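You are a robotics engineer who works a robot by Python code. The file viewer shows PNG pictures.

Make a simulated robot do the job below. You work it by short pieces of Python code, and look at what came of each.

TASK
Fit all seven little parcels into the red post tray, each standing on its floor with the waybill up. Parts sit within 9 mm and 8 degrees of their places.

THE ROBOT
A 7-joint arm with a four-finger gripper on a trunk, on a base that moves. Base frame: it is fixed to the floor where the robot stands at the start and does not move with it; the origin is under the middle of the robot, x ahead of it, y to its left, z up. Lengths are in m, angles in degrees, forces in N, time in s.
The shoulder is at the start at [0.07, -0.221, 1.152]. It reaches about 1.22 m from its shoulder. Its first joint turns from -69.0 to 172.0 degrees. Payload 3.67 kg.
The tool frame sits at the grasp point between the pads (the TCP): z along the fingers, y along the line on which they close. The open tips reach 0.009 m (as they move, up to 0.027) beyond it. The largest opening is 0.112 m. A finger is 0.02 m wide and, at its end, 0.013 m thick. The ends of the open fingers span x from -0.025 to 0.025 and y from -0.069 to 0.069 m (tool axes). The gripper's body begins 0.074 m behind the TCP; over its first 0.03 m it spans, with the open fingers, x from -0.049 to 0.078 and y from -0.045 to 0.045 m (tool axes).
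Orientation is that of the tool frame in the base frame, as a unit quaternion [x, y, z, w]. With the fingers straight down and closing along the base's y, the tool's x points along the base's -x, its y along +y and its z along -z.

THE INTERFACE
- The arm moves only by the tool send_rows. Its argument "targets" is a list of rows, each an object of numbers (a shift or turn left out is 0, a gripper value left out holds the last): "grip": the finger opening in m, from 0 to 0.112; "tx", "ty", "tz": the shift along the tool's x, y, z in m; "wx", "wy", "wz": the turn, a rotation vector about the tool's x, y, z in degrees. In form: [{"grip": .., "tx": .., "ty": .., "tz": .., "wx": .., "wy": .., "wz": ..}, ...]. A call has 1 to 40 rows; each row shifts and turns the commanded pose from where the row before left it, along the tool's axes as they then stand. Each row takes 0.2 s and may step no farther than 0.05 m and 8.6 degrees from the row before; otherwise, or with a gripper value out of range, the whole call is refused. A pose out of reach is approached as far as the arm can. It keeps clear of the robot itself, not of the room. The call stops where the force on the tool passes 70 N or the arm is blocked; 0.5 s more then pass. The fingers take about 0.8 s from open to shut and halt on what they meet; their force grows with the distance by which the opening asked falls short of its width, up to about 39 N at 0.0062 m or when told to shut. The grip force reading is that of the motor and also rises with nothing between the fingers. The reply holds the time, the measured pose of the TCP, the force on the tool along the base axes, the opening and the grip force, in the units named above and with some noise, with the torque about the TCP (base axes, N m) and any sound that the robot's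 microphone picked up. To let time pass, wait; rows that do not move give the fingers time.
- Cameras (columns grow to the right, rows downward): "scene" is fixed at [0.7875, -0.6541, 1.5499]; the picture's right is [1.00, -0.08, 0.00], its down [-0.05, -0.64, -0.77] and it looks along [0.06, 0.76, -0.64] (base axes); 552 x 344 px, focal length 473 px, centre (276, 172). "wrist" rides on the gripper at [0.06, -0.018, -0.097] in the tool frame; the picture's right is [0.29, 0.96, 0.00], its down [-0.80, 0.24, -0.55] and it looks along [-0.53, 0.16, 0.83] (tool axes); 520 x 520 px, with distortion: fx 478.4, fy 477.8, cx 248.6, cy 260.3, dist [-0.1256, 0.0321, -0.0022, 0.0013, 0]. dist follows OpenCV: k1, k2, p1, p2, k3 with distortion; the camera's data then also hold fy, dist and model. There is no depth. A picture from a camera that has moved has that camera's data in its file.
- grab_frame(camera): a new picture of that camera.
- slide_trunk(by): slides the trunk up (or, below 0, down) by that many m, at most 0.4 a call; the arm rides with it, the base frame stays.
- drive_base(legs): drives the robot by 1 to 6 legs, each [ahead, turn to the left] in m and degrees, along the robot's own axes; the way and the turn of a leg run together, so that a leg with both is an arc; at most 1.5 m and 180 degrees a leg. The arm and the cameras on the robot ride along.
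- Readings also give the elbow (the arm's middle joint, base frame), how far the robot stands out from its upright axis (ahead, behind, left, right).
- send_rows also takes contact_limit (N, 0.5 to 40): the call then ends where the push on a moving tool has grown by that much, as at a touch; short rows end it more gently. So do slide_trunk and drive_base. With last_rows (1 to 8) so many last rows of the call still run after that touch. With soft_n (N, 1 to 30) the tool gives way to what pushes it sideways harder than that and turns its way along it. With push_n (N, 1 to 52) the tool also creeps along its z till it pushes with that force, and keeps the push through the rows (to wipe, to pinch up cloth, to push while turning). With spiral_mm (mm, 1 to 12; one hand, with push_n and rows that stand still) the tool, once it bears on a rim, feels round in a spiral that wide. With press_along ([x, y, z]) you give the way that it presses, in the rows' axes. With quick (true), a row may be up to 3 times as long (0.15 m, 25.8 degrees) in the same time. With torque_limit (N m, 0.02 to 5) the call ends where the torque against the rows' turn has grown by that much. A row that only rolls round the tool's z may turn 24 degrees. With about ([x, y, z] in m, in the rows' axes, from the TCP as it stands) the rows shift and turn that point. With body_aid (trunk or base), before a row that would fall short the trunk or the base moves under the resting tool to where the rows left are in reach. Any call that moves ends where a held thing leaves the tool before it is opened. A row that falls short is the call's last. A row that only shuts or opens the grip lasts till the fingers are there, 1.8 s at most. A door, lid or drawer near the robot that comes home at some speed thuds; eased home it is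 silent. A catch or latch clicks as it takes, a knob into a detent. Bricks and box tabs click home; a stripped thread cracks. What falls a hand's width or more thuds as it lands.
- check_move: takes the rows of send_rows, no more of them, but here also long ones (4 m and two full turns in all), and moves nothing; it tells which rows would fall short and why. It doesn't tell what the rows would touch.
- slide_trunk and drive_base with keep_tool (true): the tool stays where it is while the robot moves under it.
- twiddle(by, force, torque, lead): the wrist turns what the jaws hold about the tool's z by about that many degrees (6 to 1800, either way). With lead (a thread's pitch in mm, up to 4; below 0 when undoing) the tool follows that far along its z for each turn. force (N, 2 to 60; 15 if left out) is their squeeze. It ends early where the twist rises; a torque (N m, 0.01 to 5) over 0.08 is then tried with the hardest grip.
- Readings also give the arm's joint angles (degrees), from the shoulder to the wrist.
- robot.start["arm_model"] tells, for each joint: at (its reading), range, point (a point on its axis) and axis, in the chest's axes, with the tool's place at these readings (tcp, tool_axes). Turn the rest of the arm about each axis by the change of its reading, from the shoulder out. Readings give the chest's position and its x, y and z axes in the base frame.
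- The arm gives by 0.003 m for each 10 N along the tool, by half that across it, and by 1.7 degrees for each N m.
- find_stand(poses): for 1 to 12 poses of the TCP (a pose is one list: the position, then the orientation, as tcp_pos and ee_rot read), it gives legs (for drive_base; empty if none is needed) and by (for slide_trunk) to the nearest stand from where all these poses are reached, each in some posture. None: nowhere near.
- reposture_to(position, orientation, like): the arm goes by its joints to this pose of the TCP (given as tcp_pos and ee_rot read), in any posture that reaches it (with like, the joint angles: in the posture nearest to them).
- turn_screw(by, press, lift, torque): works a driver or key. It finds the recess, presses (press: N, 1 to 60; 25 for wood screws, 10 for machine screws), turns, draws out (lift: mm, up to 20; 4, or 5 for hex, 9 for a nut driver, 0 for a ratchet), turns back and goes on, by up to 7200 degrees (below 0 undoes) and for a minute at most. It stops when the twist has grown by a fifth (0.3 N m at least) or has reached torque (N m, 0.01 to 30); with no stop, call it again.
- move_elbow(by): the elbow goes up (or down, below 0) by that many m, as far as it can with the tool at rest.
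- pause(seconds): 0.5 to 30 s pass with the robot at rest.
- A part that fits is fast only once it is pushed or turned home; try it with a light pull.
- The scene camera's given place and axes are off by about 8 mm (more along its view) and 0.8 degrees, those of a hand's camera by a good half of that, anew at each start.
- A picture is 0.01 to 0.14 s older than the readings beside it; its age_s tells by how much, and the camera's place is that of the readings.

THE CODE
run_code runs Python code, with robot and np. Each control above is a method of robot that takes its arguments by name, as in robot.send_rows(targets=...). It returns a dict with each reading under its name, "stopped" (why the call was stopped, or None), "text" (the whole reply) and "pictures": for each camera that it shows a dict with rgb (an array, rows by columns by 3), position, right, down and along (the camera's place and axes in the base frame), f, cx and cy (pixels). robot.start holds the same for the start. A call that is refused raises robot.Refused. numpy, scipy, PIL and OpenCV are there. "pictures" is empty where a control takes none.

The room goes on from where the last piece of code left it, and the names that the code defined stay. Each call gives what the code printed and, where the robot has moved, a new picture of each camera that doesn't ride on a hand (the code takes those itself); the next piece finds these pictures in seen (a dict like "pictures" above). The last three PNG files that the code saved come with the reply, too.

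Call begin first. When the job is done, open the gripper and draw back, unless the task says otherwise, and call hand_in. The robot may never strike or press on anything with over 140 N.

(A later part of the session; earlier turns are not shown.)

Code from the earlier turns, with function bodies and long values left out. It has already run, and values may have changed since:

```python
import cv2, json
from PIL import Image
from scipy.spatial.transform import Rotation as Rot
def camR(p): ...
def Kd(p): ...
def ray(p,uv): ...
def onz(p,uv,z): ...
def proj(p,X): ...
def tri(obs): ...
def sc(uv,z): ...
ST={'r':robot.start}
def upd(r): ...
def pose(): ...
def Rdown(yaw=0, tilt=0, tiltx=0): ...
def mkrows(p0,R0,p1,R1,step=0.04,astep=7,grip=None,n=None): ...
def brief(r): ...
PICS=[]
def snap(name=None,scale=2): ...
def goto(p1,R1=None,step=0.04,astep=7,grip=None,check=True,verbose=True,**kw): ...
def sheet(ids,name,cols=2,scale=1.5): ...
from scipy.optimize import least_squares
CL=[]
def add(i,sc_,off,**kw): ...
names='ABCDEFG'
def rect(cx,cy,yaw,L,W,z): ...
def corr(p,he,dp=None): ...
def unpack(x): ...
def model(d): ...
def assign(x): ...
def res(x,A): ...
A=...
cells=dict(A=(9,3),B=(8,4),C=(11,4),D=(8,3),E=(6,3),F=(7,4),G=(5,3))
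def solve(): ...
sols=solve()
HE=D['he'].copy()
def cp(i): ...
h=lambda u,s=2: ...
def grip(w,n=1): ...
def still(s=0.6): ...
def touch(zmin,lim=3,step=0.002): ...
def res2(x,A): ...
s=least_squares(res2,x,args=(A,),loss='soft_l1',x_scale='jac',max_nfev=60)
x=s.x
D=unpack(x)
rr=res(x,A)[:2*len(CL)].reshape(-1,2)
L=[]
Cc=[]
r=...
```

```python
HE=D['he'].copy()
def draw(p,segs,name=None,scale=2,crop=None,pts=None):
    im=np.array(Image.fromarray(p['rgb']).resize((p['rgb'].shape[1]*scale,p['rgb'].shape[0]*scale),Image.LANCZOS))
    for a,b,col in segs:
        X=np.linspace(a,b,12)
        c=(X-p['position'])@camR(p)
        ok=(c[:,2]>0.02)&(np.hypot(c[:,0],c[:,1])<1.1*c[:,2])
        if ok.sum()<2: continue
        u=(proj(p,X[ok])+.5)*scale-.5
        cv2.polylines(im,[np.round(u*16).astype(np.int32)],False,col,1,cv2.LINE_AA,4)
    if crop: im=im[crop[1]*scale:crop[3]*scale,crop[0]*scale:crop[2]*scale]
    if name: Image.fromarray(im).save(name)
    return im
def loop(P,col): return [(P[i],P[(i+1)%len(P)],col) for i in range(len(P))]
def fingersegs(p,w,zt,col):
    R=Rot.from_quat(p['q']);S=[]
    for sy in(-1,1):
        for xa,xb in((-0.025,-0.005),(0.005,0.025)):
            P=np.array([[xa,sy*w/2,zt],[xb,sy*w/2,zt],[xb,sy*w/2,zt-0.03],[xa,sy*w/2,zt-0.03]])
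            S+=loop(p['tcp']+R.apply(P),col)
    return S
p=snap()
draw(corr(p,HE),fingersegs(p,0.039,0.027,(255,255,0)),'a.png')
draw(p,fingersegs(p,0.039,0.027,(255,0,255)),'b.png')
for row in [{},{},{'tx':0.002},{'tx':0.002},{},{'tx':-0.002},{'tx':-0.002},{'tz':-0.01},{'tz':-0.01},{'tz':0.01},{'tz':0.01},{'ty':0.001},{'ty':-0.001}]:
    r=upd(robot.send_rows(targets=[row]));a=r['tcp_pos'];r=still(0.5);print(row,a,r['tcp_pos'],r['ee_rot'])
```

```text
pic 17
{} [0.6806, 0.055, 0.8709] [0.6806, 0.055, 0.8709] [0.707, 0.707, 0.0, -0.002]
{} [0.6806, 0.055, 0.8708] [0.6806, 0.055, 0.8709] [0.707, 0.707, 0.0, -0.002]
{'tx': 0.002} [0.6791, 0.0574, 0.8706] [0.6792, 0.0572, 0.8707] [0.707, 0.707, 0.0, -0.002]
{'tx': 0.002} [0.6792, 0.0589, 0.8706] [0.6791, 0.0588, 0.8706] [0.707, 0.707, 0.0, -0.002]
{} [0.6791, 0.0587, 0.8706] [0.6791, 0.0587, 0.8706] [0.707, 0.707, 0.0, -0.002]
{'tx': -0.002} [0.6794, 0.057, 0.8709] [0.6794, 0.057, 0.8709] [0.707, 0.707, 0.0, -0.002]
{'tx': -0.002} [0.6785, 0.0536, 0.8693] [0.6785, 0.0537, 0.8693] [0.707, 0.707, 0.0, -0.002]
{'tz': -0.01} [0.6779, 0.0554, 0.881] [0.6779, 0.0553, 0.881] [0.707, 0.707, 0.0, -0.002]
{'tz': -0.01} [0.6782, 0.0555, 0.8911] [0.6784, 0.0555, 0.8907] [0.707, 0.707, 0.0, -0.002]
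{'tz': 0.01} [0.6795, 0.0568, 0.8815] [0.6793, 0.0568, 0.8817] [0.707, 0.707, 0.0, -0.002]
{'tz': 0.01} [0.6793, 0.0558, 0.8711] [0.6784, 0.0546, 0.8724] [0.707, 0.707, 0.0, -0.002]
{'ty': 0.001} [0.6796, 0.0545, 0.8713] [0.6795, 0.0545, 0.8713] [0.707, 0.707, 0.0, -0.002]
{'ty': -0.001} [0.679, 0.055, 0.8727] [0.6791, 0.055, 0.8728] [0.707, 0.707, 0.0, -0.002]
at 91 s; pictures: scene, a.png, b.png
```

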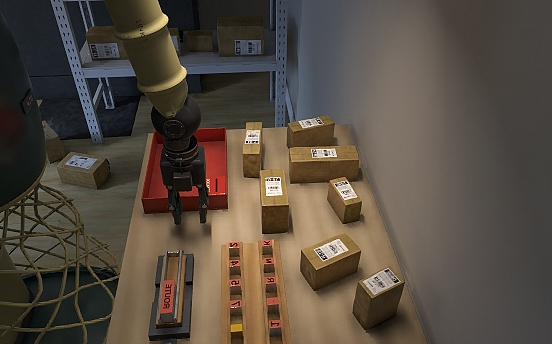

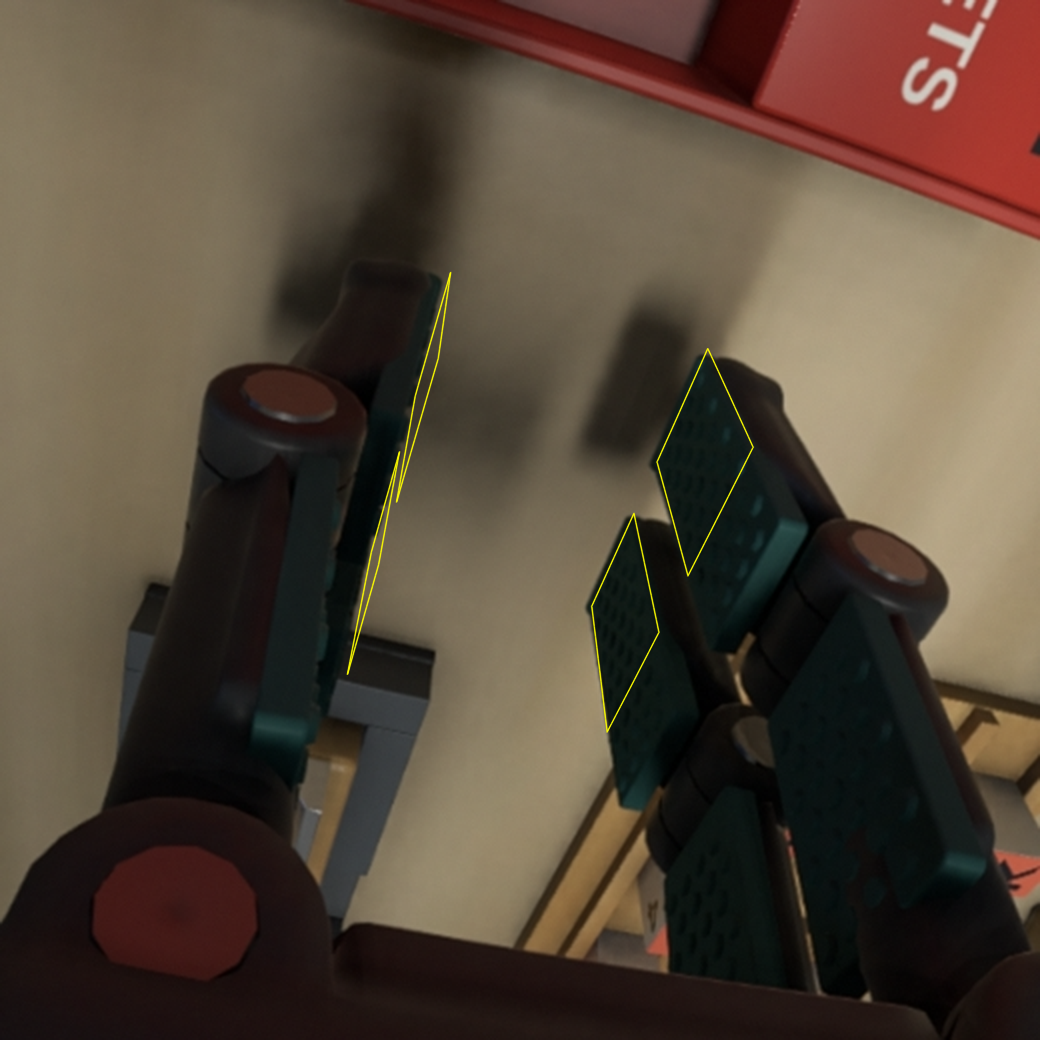

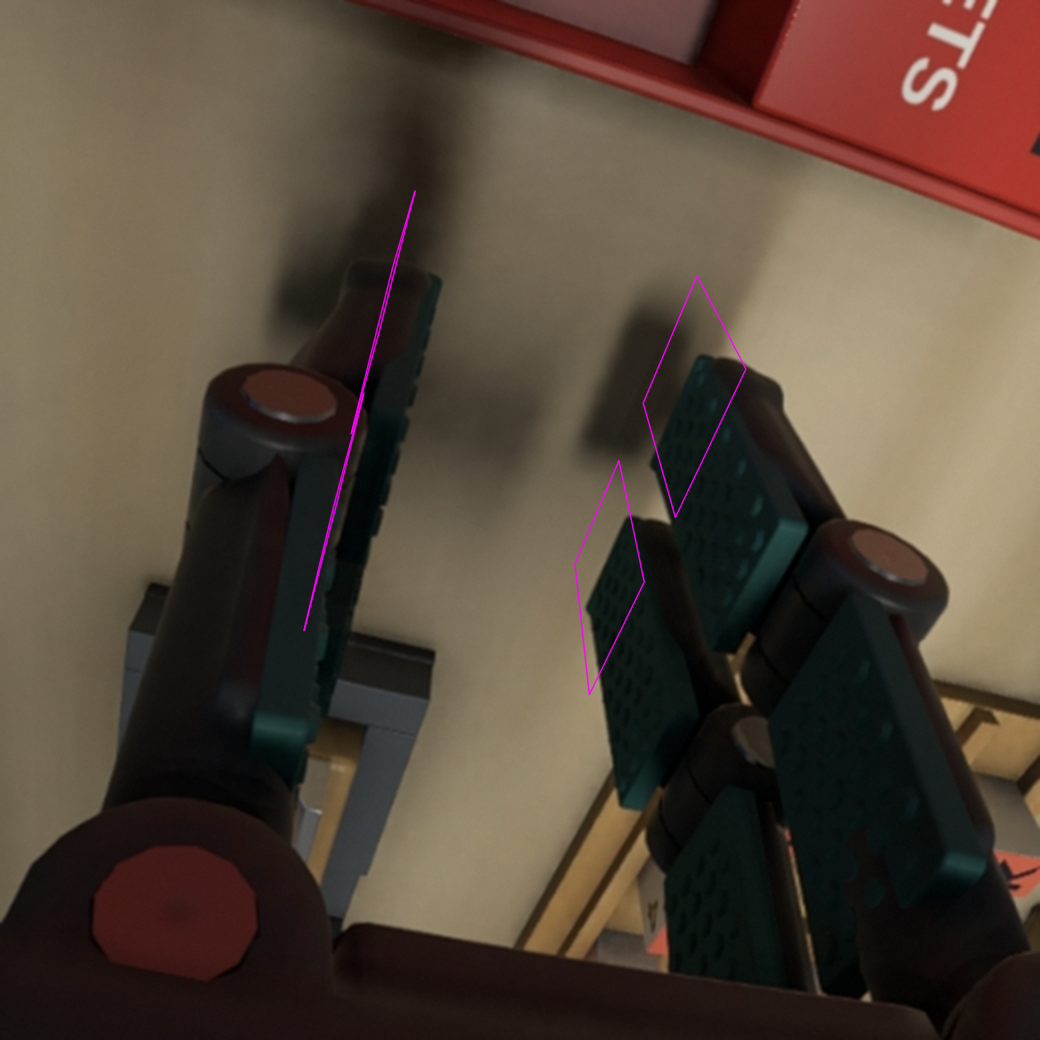

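```python
T=[]
for k in range(9):
    robot.send_rows(targets=[{'tz':-0.004},{'tz':0.004}]);still(0.6)
    r=robot.grab_frame(camera='wrist');p=r['pictures']['wrist'];T.append((dict(p),ST['r']['tcp_pos'],ST['r']['joint angles']))
g0=cv2.cvtColor(T[0][0]['rgb'],cv2.COLOR_RGB2GRAY)
pts=np.array([[462,42],[378,52]],np.float32)
X=onz(corr(T[0][0],HE),pts,0.844)
for p,t,j in T:
    g=cv2.cvtColor(p['rgb'],cv2.COLOR_RGB2GRAY)
    q,st,e=cv2.calcOpticalFlowPyrLK(g0,g,pts,None,winSize=(31,31))
    print(t,j,'seen',np.round(q[0]-pts[0],2),'pred',np.round(proj(corr(p,HE),X)[0]-pts[0],2))
```

```text
[0.679, 0.0547, 0.8724] [145.3, -5.0, 4.6, 134.1, 9.0, -11.2, 87.9] seen [0. 0.] pred [-0.04  0.03]
[0.6789, 0.0551, 0.8724] [145.3, -5.1, 4.6, 134.1, 9.1, -11.2, 87.9] seen [-0.39  1.43] pred [-0.27  1.67]
[0.6788, 0.055, 0.8725] [145.4, -5.1, 4.6, 134.1, 9.2, -11.2, 87.8] seen [-0.1  1.3] pred [-0.12  1.31]
[0.6787, 0.0551, 0.8727] [145.4, -5.1, 4.6, 134.1, 9.3, -11.3, 87.7] seen [0.06 1.4 ] pred [-0.11  1.78]
[0.6792, 0.0555, 0.8726] [145.4, -5.1, 4.6, 134.1, 9.4, -11.3, 87.7] seen [-2.18  2.57] pred [-4.81  9.05]
[0.6778, 0.0548, 0.8711] [145.4, -5.1, 4.6, 134.1, 9.4, -11.2, 87.6] seen [0.28 1.91] pred [-3.81  4.36]
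[0.678, 0.0544, 0.8712] [145.4, -5.1, 4.5, 134.1, 9.5, -11.3, 87.5] seen [ 0.27 -0.04] pred [-3.7   2.66]
[0.6796, 0.0547, 0.8724] [145.4, -5.1, 4.5, 134.1, 9.5, -11.3, 87.4] seen [-1.55 -0.01] pred [-1.77  3.41]
[0.6788, 0.0552, 0.8709] [145.4, -5.2, 4.6, 134.0, 9.7, -11.3, 87.4] seen [-3.51  1.8 ] pred [-3.68  4.83]
at 103 s; pictures: scene
```

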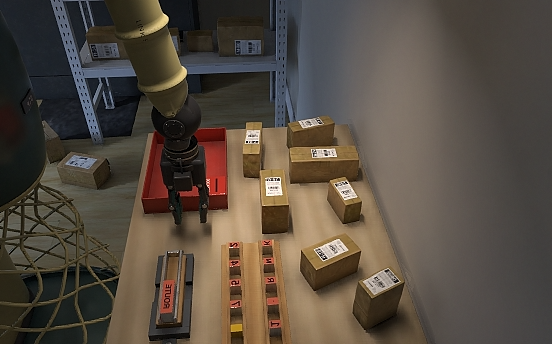

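```python
def skew(v): return np.array([[0,-v[2],v[1]],[v[2],0,-v[0]],[-v[1],v[0],0]])
KF={'p':np.mean([t[1] for t in T],axis=0),'R':pose()[1],'P':np.diag([0.0005**2]*3+[0.004**2]*3)}
def kf_update(r):
    z=np.r_[np.array(r['tcp_pos'])-KF['p'],(Rot.from_quat(r['ee_rot'])*KF['R'].inv()).as_rotvec()]
    Rn=np.diag([0.0009**2]*3+[0.0035**2]*3);K=KF['P']@np.linalg.inv(KF['P']+Rn);d=K@z
    KF['p']=KF['p']+d[:3];KF['R']=Rot.from_rotvec(d[3:])*KF['R'];KF['P']=(np.eye(6)-K)@KF['P']
    return z
def mv(p1,R1=None,step=0.04,astep=7,grip=None,verbose=True,update=True,**kw):
    p0,R0=KF['p'].copy(),KF['R'];p1=np.array(p1,float)
    if R1 is None:R1=R0
    rows=mkrows(p0,R0,p1,R1,step,astep,grip)
    assert len(rows)<=40
    c=robot.check_move(targets=rows)
    if not c['text'].startswith('every row is in reach'): raise RuntimeError('CHECK: '+c['text'])
    r=upd(robot.send_rows(targets=rows,**kw));stop=r['stopped']
    d=p1-p0;n=np.linalg.norm(d)
    if stop:
        u=d/max(n,1e-9);s=np.clip((np.array(r['tcp_pos'])-p0)@u,0,n);d=u*s
        KF['R']=R0*Rot.from_rotvec((R0.inv()*R1).as_rotvec()*(s/max(n,1e-9)))
        KF['P'][:3,:3]+=np.outer(u,u)*0.002**2
    else: KF['R']=R1
    KF['p']=p0+d
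    F=np.eye(6);F[:3,3:]=-skew(d)
    ang=np.linalg.norm((R0.inv()*R1).as_rotvec())
    KF['P']=F@KF['P']@F.T+np.diag([(0.0015*n)**2+0.0001**2]*3+[(0.002*n)**2+(0.0007*ang)**2+0.0001**2]*3)
    r2=still(0.5);r2['stopped']=stop
    z=None
    if update and not stop and (n>0.004 or ang>0.05): z=kf_update(r2)
    if verbose or stop:
        brief(r2)
        if z is not None: print('    innov mm',np.round(z[:3]*1e3,1),'deg',np.round(np.degrees(z[3:]),2))
    return r2
def snapk():
    # picture with the camera pose taken from the filtered tool pose
    p=snap();Rm=Rot.from_quat(p['q'])
    q=dict(p);q['tcp']=KF['p'].copy();q['q']=KF['R'].as_quat()
    q['position']=KF['p']+KF['R'].apply(CAMT);M=KF['R'].as_matrix()@CAMR
    q['right'],q['down'],q['along']=M.T
    p['k']=q
    return corr(q,HE)
CAMT=np.mean([Rot.from_quat(p['q']).inv().apply(p['position']-p['tcp']) for p in PICS],axis=0)
CAMR=Rot.from_matrix([Rot.from_quat(p['q']).as_matrix().T@camR(p) for p in PICS]).mean().as_matrix()
print(CAMT,np.std([Rot.from_quat(p['q']).inv().apply(p['position']-p['tcp']) for p in PICS],axis=0))
ZT=0.800;ZF=0.8035
BOX={n:D[n].copy() for n in names}
for n in names: BOX[n][3]=cells[n][0]*0.015-0.005;BOX[n][4]=cells[n][1]*0.015-0.005
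def boxsegs(b,z0,col=(0,255,255),bottom=True):
    t=rect(*b[:5],z0+b[5]);bt=rect(*b[:5],z0)
    return loop(t,col)+((loop(bt,col)+[(t[i],bt[i],col) for i in range(4)]) if bottom else [])
def traysegs(col=(255,255,0)):
    M=model(D);t=D['T']
    return loop(rect(t[0],t[1],t[2],t[3],t[4],ZT+t[5]),col)+loop(M['Kt'],col)+loop(M['Tf'],col)
mv([0.68,0.055,1.0],Rdown(-90),grip=0.066)
b=BOX['E']
mv([0.9,b[1],1.0],Rdown(b[2]-180))
mv([b[0],b[1],1.0],Rdown(b[2]-180),step=0.02)
p=snapk();draw(p,sum([boxsegs(BOX[n],ZT) for n in names],[]),'a.png')
print(ST['r']['text'])
```

```text
[ 0.0593 -0.0182 -0.0975] [0.0009 0.0009 0.0009]
t 105.2 tcp [0.6799, 0.0544, 0.9989] yaw -90.0 z [-0.003  0.003 -1.   ] F [-0.1, 0.2, 0.0] w 0.0655 gf 0.0 stop None
    innov mm [-0.1 -0.6 -1.1] deg [ 0.16  0.16 -0.  ]
t 107.5 tcp [0.8996, 0.0891, 0.9998] yaw -76.0 z [-0.002  0.001 -1.   ] F [0.9, -0.3, 0.0] w 0.0655 gf 0.0 stop None
    innov mm [-0.4  0.9 -0.2] deg [ 0.07  0.09 -0.35]
t 109.6 tcp [1.0128, 0.087, 1.0003] yaw -76.0 z [ 0.001  0.002 -1.   ] F [-0.3, -0.8, -0.2] w 0.0655 gf 0.1 stop None
    innov mm [-0.7 -1.2  0.3] deg [ 0.09 -0.07 -0.35]
pic 18
t: 109.6
tcp_pos: [1.0128, 0.087, 1.0003]
ee_rot: [0.616, 0.788, 0.001, 0.0]
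contact_force: [-0.3, -0.8, -0.2]
mean force: [0.36, -0.09, -0.04]
ft_torque: [0.01, -0.02, -0.02]
gripper_width: 0.0655
grasp_force: 0.1
joint angles: [135.3, -4.8, 3.8, 83.8, 0.9, -51.3, 81.7]
elbow: [0.6181, 0.05, 1.4933]
trunk travel left (down, up): [-0.6, 0.24]
robot x, y, heading: [0.1539, 0.2238, 0.1]
stands out: [0.914, 0.28, 0.3, 0.3]
chest position: [0.1568, 0.2214, 1.1514]
chest axes: [[1.0, 0.0037, 0.0], [-0.0037, 1.0, 0.0002], [0.0, -0.0002, 1.0]]
at 110 s; pictures: scene, a.png
```

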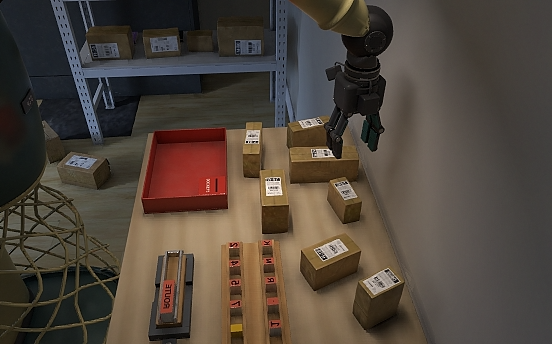

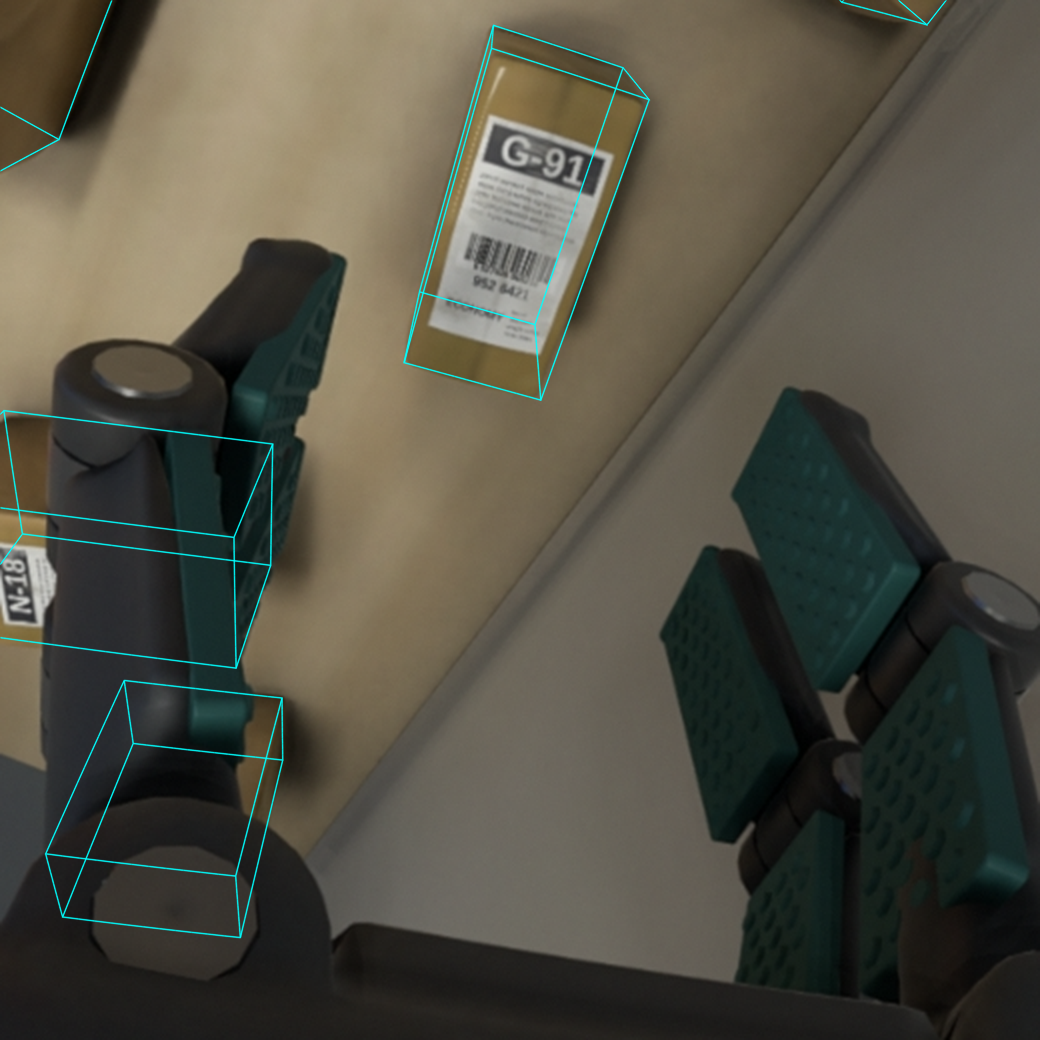

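```python
b=BOX['E']
mv([b[0],b[1],0.91],step=0.02)
mv([b[0],b[1],0.8715],step=0.005,contact_limit=4)
p=snapk();draw(p,boxsegs(b,ZT,bottom=False),'a.png')
```

```text
t 111.5 tcp [1.0121, 0.0873, 0.9106] yaw -76.0 z [ 0.001  0.002 -1.   ] F [-0.1, 0.1, 0.2] w 0.0655 gf 0.1 stop None
    innov mm [-1.4 -0.9  0.6] deg [ 0.07 -0.04 -0.24]
t 114.0 tcp [1.0158, 0.0876, 0.871] yaw -76.0 z [-0.002  0.001 -1.   ] F [-0.6, -0.2, -0.7] w 0.0655 gf 0.1 stop None
    innov mm [ 2.3 -0.6 -0.5] deg [ 0.04  0.13 -0.19]
pic 19
at 114 s; pictures: scene, a.png
```

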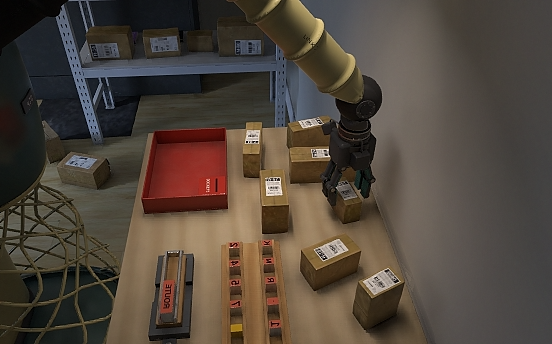

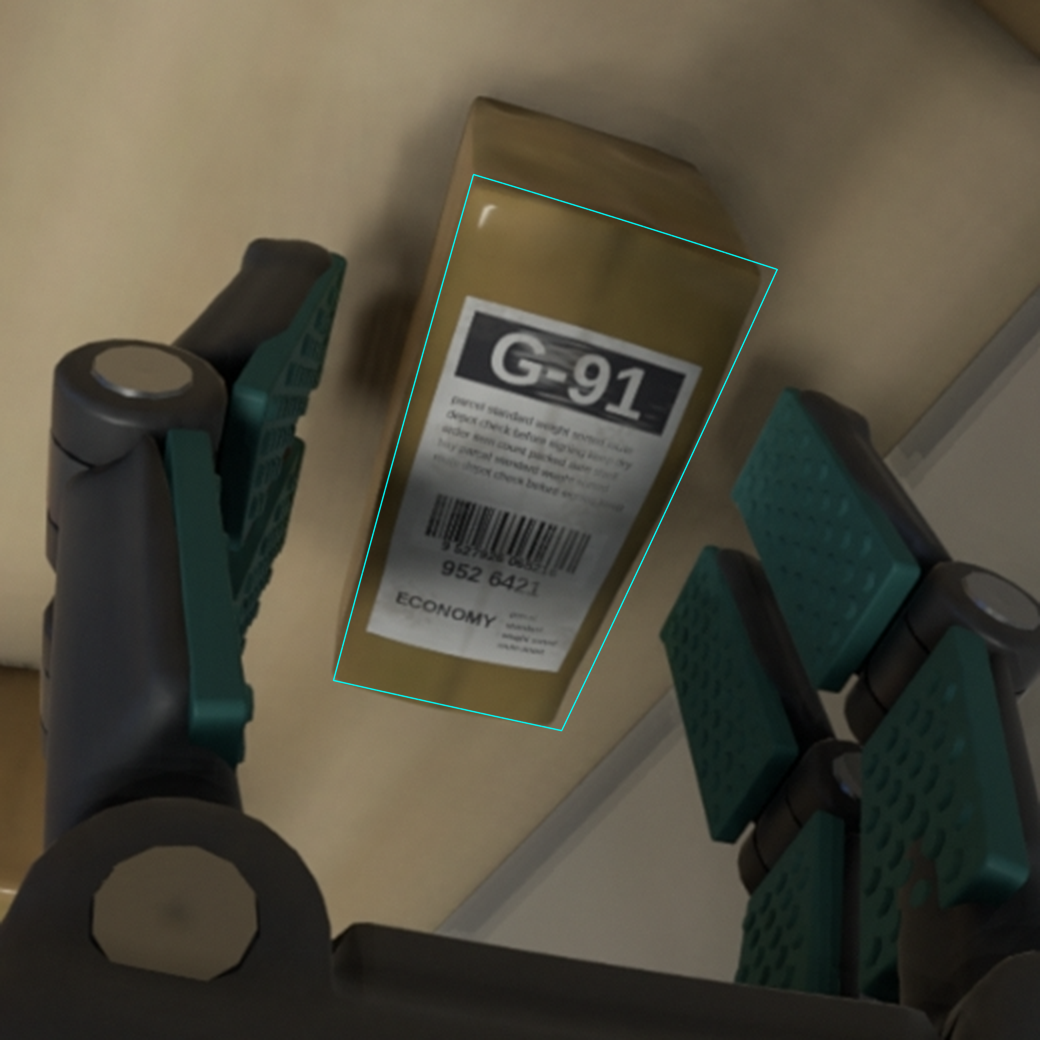

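```python
def close(n,sq=0.0045):
    w=BOX[n][4];w0=ST['r']['gripper_width']
    seq=list(np.arange(w0-0.005,w-sq+0.003,-0.005))+[w-sq]
    r=upd(robot.send_rows(targets=[{'grip':float(g)} for g in seq]+[{},{},{}]));brief(r);return r
HOLD={}
def heldsegs(p,n,col=(0,255,255),bottom=False):
    b=BOX[n];dx,dy,dyaw,zb=HOLD[n]   # zb: parcel bottom along tool z
    R=Rot.from_quat(p['q'])
    t=p['tcp']+R.apply(rect(dx,dy,dyaw,b[3],b[4],zb-b[5]));bt=p['tcp']+R.apply(rect(dx,dy,dyaw,b[3],b[4],zb))
    return loop(t,col)+((loop(bt,col)+[(t[i],bt[i],col) for i in range(4)]) if bottom else [])
close('E')
HOLD['E']=[0,0,0,KF['p'][2]-ZT]
mv(KF['p']+[0,0,0.02],step=0.005)
print(ST['r']['mean force'],ST['r']['ft_torque'])
p=snapk();draw(p,heldsegs(p,'E',bottom=True),'a.png')
```

```text
t 116.4 tcp [1.0135, 0.0895, 0.8716] yaw -76.0 z [-0.002  0.001 -1.   ] F [0.2, 0.6, 1.1] w 0.0423 gf 37.4 stop None
t 118.3 tcp [1.0137, 0.0882, 0.8915] yaw -76.0 z [-0.002  0.004 -1.   ] F [-0.5, 0.8, -0.5] w 0.0423 gf 37.4 stop None
    innov mm [-0.2  0.2  0.1] deg [ 0.2   0.14 -0.15]
[-0.24, 0.15, -0.45] [0.02, -0.01, 0.04]
pic 20
at 118 s; pictures: scene, a.png
```

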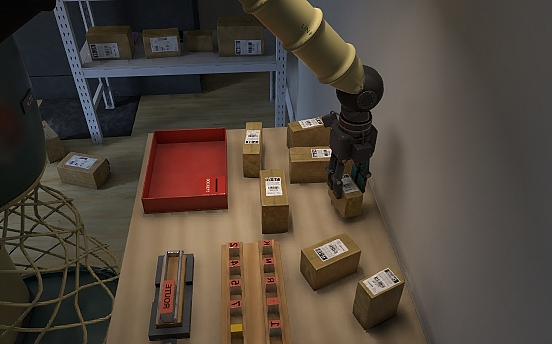

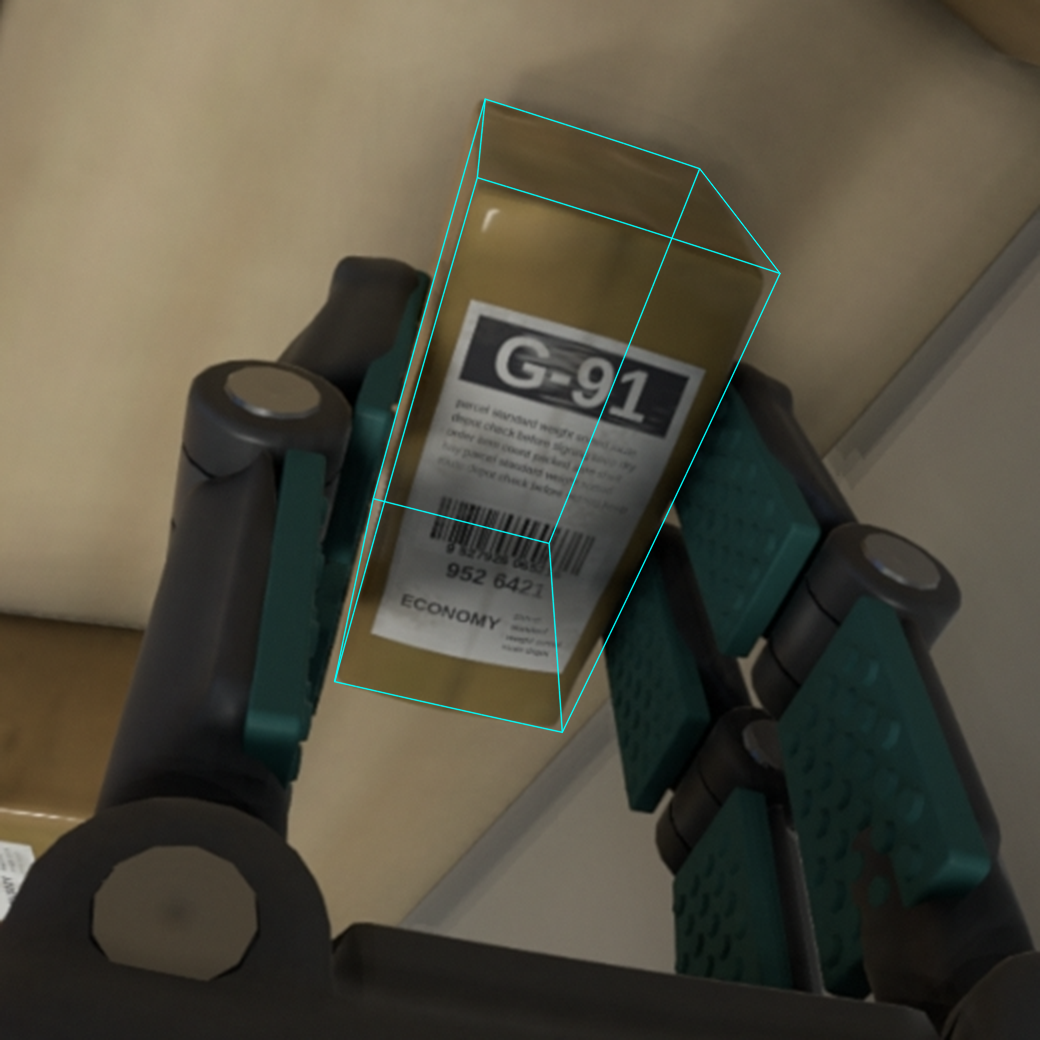

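```python
TR=D['T'].copy()
PL=sols[0][1]
def target(n,ox=0,oy=0):
    i,j,a,b=PL[n];u=(i+a/2-6)*0.015+ox;v=(j+b/2-8.5)*0.015+oy
    c,s=np.cos(np.radians(TR[2])),np.sin(np.radians(TR[2]))
    return np.array([TR[0]+u*c-v*s,TR[1]+u*s+v*c])
mv([KF['p'][0]-0.005,KF['p'][1],1.0],step=0.025)
t=target('E',-0.006,-0.006)
mv([t[0],t[1],1.0],Rdown(-90+TR[2]),step=0.03)
p=snapk();draw(p,heldsegs(p,'E')+traysegs(),'a.png')
mv([t[0],t[1],0.925],step=0.02)
p=snapk();draw(p,heldsegs(p,'E')+traysegs(),'b.png')
```

```text
t 120.7 tcp [1.0096, 0.0876, 1.0011] yaw -76.0 z [ 0.001  0.002 -1.   ] F [-0.3, 0.0, 0.1] w 0.0354 gf 0.1 stop stopped in row 5: the held thing left the tool; the commanded pose is now the measured one
t 124.4 tcp [0.7221, 0.318, 1.0003] yaw -90.0 z [ 0.003 -0.003 -1.   ] F [-0.6, 0.2, -0.3] w 0.0354 gf 0.1 stop None
    innov mm [-0.6 -0.   0.3] deg [-0.16 -0.16 -0.07]
pic 21
t 126.4 tcp [0.7212, 0.3182, 0.9267] yaw -90.0 z [ 0.003 -0.003 -1.   ] F [-0.3, 0.0, 0.7] w 0.0354 gf 0.0 stop None
    innov mm [-1.5  0.2  1.7] deg [-0.14 -0.14 -0.07]
pic 22
at 126 s; pictures: scene, a.png, b.png
```

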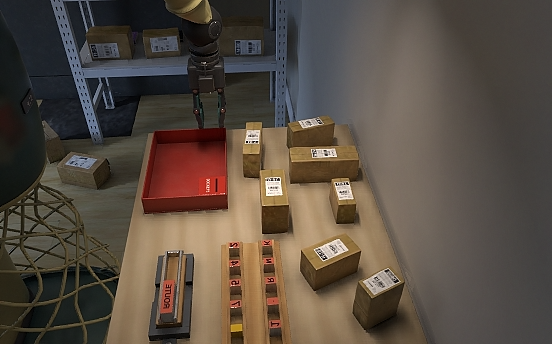

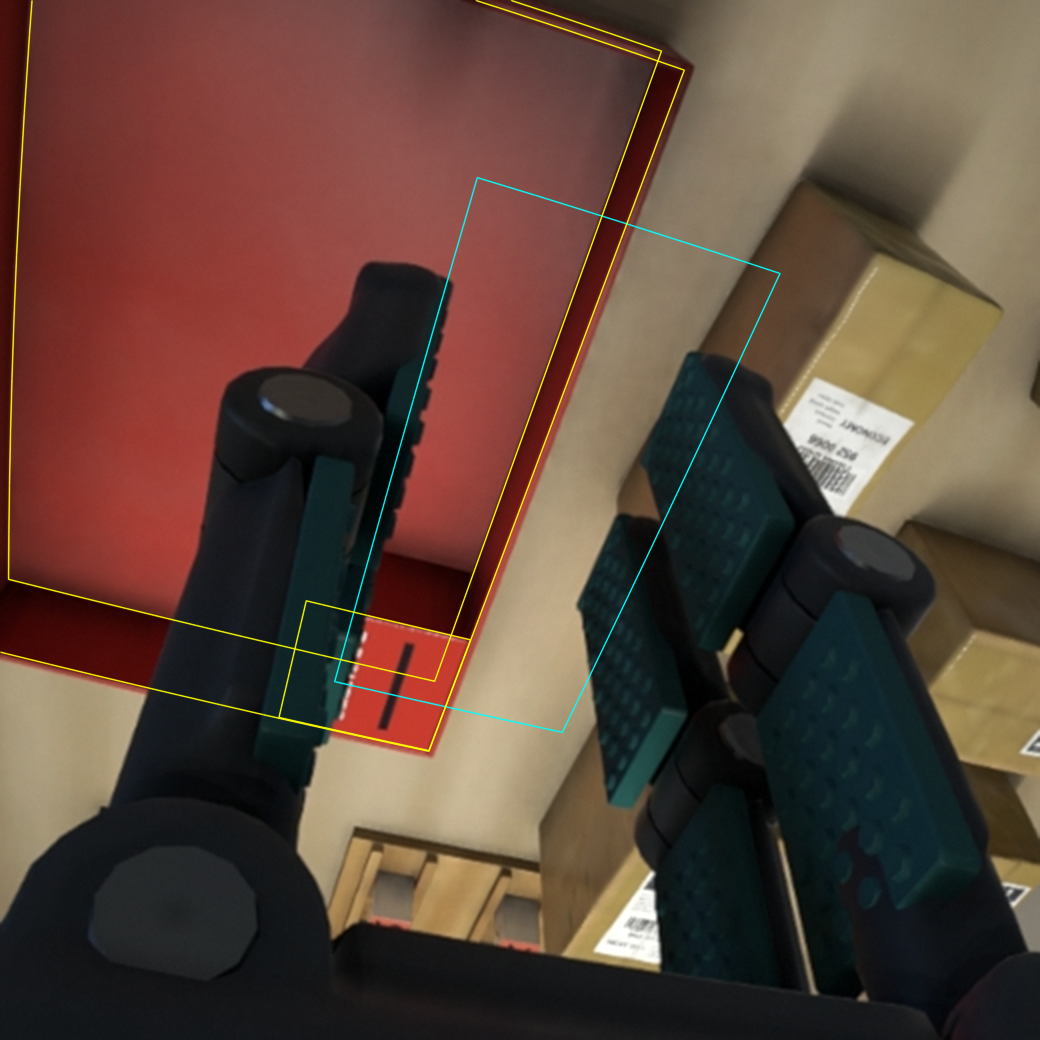

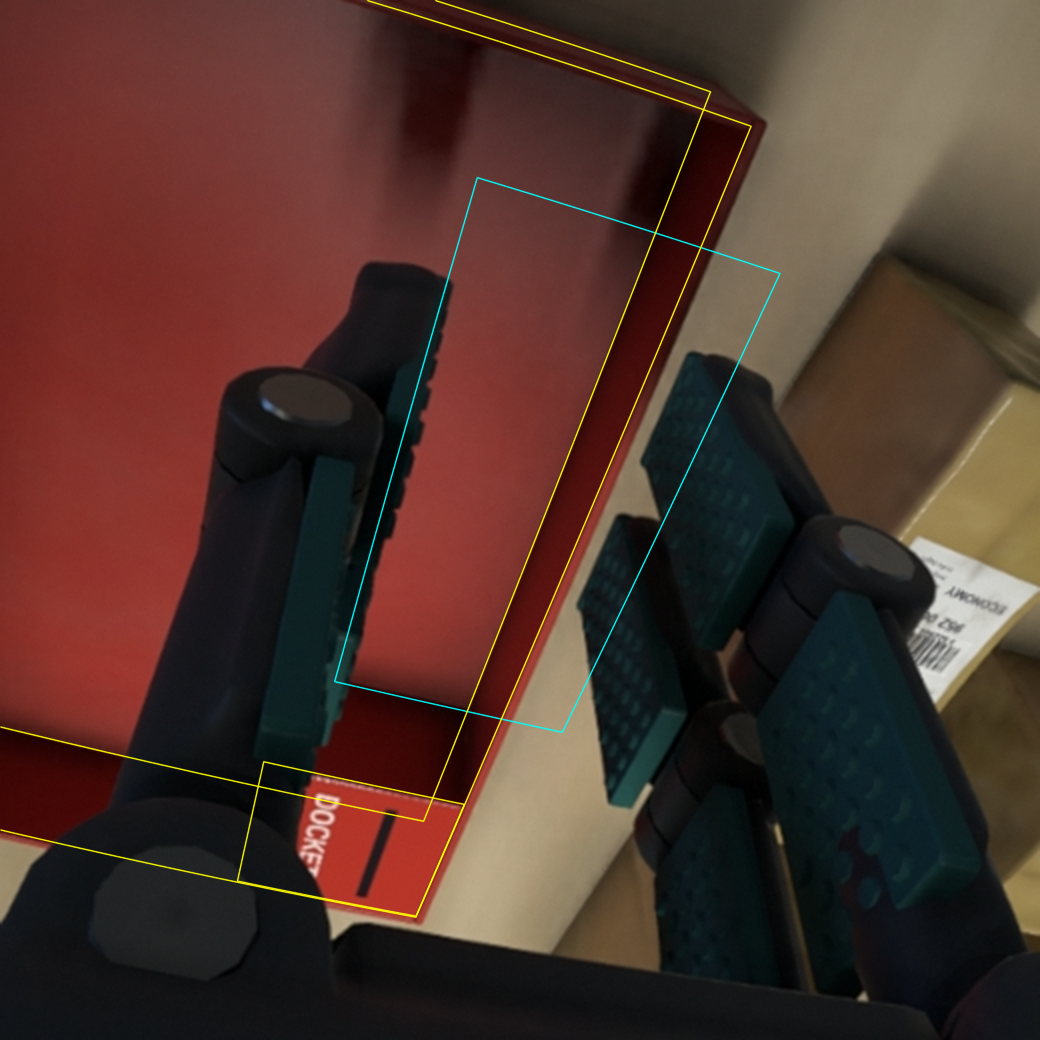

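```python
LOG=[]
_send=robot.send_rows
def mv(p1,R1=None,step=0.04,astep=7,grip=None,verbose=True,update=True,allow=False,**kw):
    p0,R0=KF['p'].copy(),KF['R'];p1=np.array(p1,float)
    if R1 is None:R1=R0
    rows=mkrows(p0,R0,p1,R1,step,astep,grip)
    assert len(rows)<=40
    c=robot.check_move(targets=rows)
    if not c['text'].startswith('every row is in reach'): raise RuntimeError('CHECK: '+c['text'])
    r=upd(robot.send_rows(targets=rows,**kw));stop=r['stopped'];LOG.append(r['text'])
    for l in r['text'].split('\n'):
        if 'sound' in l or 'heard' in l or 'thud' in l: print('  !!',l)
    d=p1-p0;n=np.linalg.norm(d)
    if stop:
        u=d/max(n,1e-9);s=np.clip((np.array(r['tcp_pos'])-p0)@u,0,n);d=u*s
        KF['R']=R0*Rot.from_rotvec((R0.inv()*R1).as_rotvec()*(s/max(n,1e-9)))
        KF['P'][:3,:3]+=np.outer(u,u)*0.002**2
        if 'measured one' in stop: KF['P']+=np.diag([0.001**2]*3+[0.004**2]*3)
    else: KF['R']=R1
    KF['p']=p0+d
    F=np.eye(6);F[:3,3:]=-skew(d)
    ang=np.linalg.norm((R0.inv()*R1).as_rotvec())
    KF['P']=F@KF['P']@F.T+np.diag([(0.0015*n)**2+0.0001**2]*3+[(0.002*n)**2+(0.0007*ang)**2+0.0001**2]*3)
    r2=still(0.5);r2['stopped']=stop
    z=None
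    if update and not stop and (n>0.004 or ang>0.05): z=kf_update(r2)
    if verbose or stop:
        brief(r2)
        print('    meanF',r2.get('mean force'),'T',r2['ft_torque'],*(['innov mm',np.round(z[:3]*1e3,1),'deg',np.round(np.degrees(z[3:]),2)] if z is not None else []))
    if stop and not allow: print(r['text']);raise RuntimeError('STOP '+stop)
    return r2
KF['P']+=np.diag([0.0007**2]*3+[0.003**2]*3)
mv([0.72,0.30,1.01],grip=0.075)
mv([0.98,0.06,1.01],Rdown(-90))
p=snapk();draw(p,sum([boxsegs(BOX[n],ZT) for n in names],[]),'a.png')
mv([0.95,0.09,1.01],Rdown(0))
p=snapk();draw(p,sum([boxsegs(BOX[n],ZT) for n in names if n!='E'],[]),'b.png')
```

```text
t 127.9 tcp [0.7199, 0.3012, 1.0104] yaw -90.0 z [ 0.003 -0.003 -1.   ] F [0.6, 0.2, 0.3] w 0.0746 gf 0.1 stop None
    meanF [-0.08, 0.02, -0.02] T [-0.03, 0.0, 0.02] innov mm [-0.1  1.2  0.4] deg [-0.12 -0.13 -0.07]
t 130.7 tcp [0.9801, 0.0599, 1.0105] yaw -90.0 z [-0.003  0.    -1.   ] F [0.1, -0.5, -0.6] w 0.0746 gf 0.0 stop None
    meanF [-0.12, 0.54, 0.09] T [-0.01, -0.02, 0.04] innov mm [ 0.1 -0.1  0.5] deg [-0.    0.16 -0.  ]
pic 23
t 134.2 tcp [0.9498, 0.0894, 1.009] yaw -0.2 z [ 0.002 -0.    -1.   ] F [0.1, 0.3, 0.5] w 0.0746 gf 0.1 stop None
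    meanF [0.01, -0.43, 0.46] T [-0.03, -0.01, 0.0] innov mm [-0.2 -0.6 -1. ] deg [ 0.   -0.11 -0.23]
pic 24
at 134 s; pictures: scene, a.png, b.png
```

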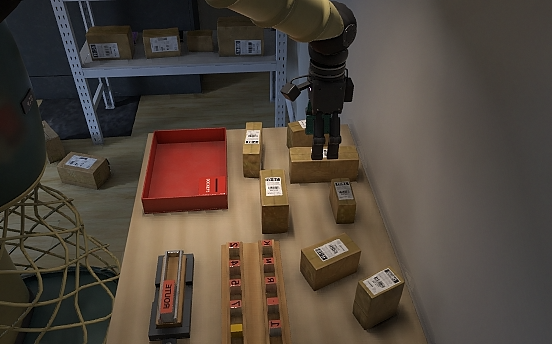

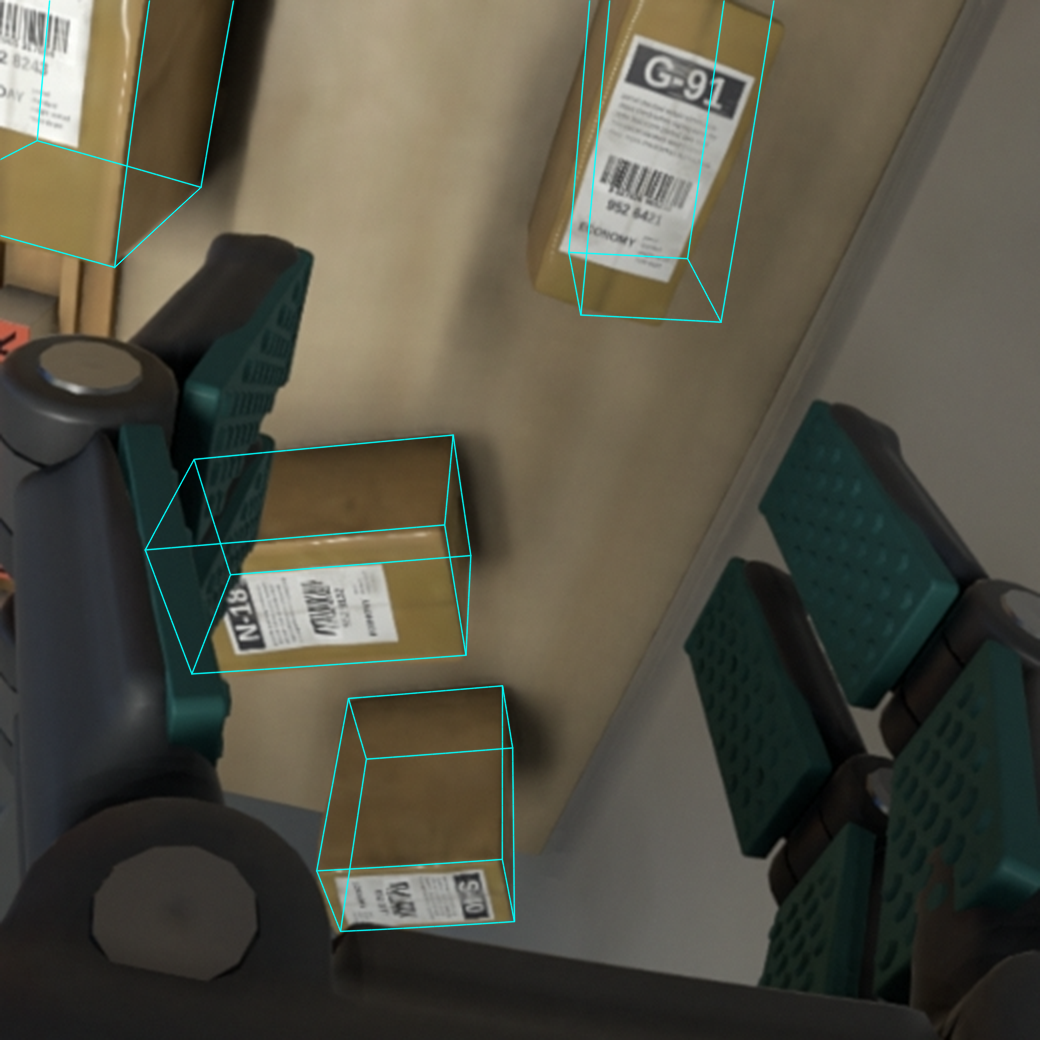

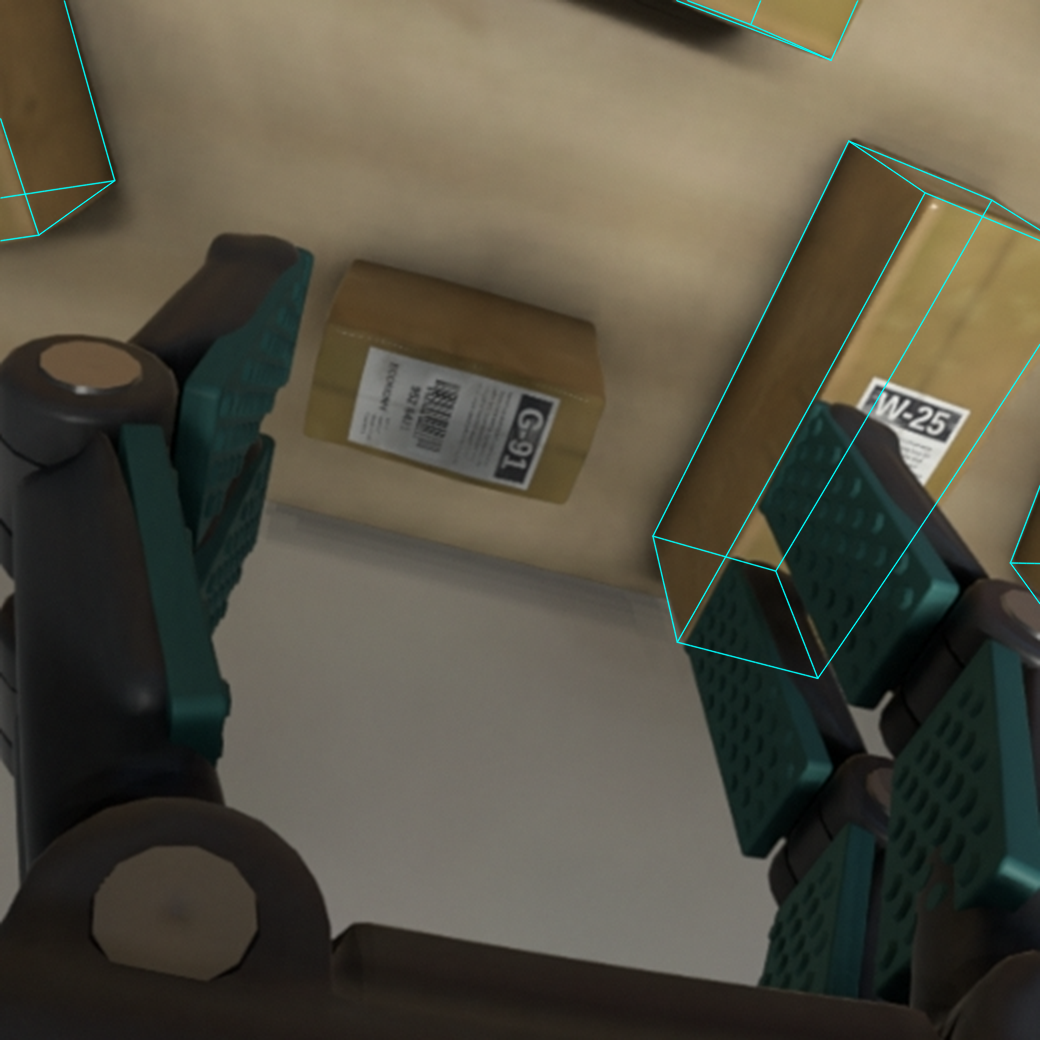

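```python
def kp(i): return corr(PICS[i].get('k',PICS[i]),HE)
def fitbox(n,obs,z0=ZT,init=None):
    b=BOX[n].copy()
    if init is not None:b[:3]=init
    def r(v):
        out=[]
        for i,top,u in obs:
            P=proj(kp(i),rect(v[0],v[1],v[2],b[3]-0.0005,b[4]-0.0005,z0+(b[5] if top else 0)));d=P-h(u)
            out.append(d[np.argmin(np.linalg.norm(d,axis=1))])
        return np.concatenate(out)
    s=least_squares(r,b[:3],x_scale=[0.001,0.001,1]);print(s.x,np.round(s.fun,1));b[:3]=s.x;return b
BOX['E']=fitbox('E',[(24,1,(329,323)),(24,1,(606,398)),(24,1,(568,505)),(24,1,(303,436)),(24,0,(355,258)),(24,0,(595,323)),(23,1,(784,22)),(23,1,(661,325)),(23,1,(536,290))],init=[1.007,0.088,90])
b=BOX['E']
mv([0.97,b[1],1.0],Rdown(b[2]-180),grip=0.066)
mv([b[0],b[1],0.97],step=0.02)
mv([b[0],b[1],0.91],step=0.02)
mv([b[0],b[1],0.8715],step=0.005,contact_limit=4)
p=snapk();draw(p,boxsegs(b,ZT,bottom=False),'a.png')
```

```text
[ 1.0089  0.0883 90.4527] [-1.4 -2.1  1.  -1.5 -1.3 -0.7 -0.8  0.5 -0.8 -1.2 -1.3 -0.3  3.2 -1.7  2.6  0.2 -1.2 -1.6]
t 137.7 tcp [0.9699, 0.0881, 1.0008] yaw -89.7 z [-0.006 -0.    -1.   ] F [0.5, 0.2, 0.9] w 0.0658 gf 0.3 stop None
    meanF [-0.12, -0.04, 0.34] T [0.0, 0.02, -0.02] innov mm [-0.1 -0.2  0.8] deg [-0.    0.32 -0.13]
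t 139.2 tcp [1.0098, 0.0882, 0.9708] yaw -89.4 z [-0.004  0.001 -1.   ] F [0.3, -0.3, -0.4] w 0.0658 gf 0.1 stop None
    meanF [-0.18, 0.35, 0.15] T [0.0, 0.0, 0.02] innov mm [ 0.9 -0.1  0.8] deg [0.09 0.16 0.23]
t 140.9 tcp [1.0086, 0.0875, 0.9101] yaw -89.4 z [-0.004  0.001 -1.   ] F [-0.6, -0.6, 0.8] w 0.0658 gf 0.1 stop None
    meanF [-0.13, -0.24, -0.22] T [0.02, -0.04, 0.01] innov mm [-0.3 -0.8  0.1] deg [0.07 0.14 0.18]
t 143.4 tcp [1.009, 0.0879, 0.8714] yaw -89.4 z [-0.004  0.001 -1.   ] F [-0.1, 0.2, 0.0] w 0.0658 gf 0.1 stop None
    meanF [0.0, -0.44, 0.0] T [0.0, -0.01, 0.0] innov mm [ 0.1 -0.4 -0.1] deg [0.07 0.11 0.16]
pic 25
at 143 s; pictures: scene, a.png
```

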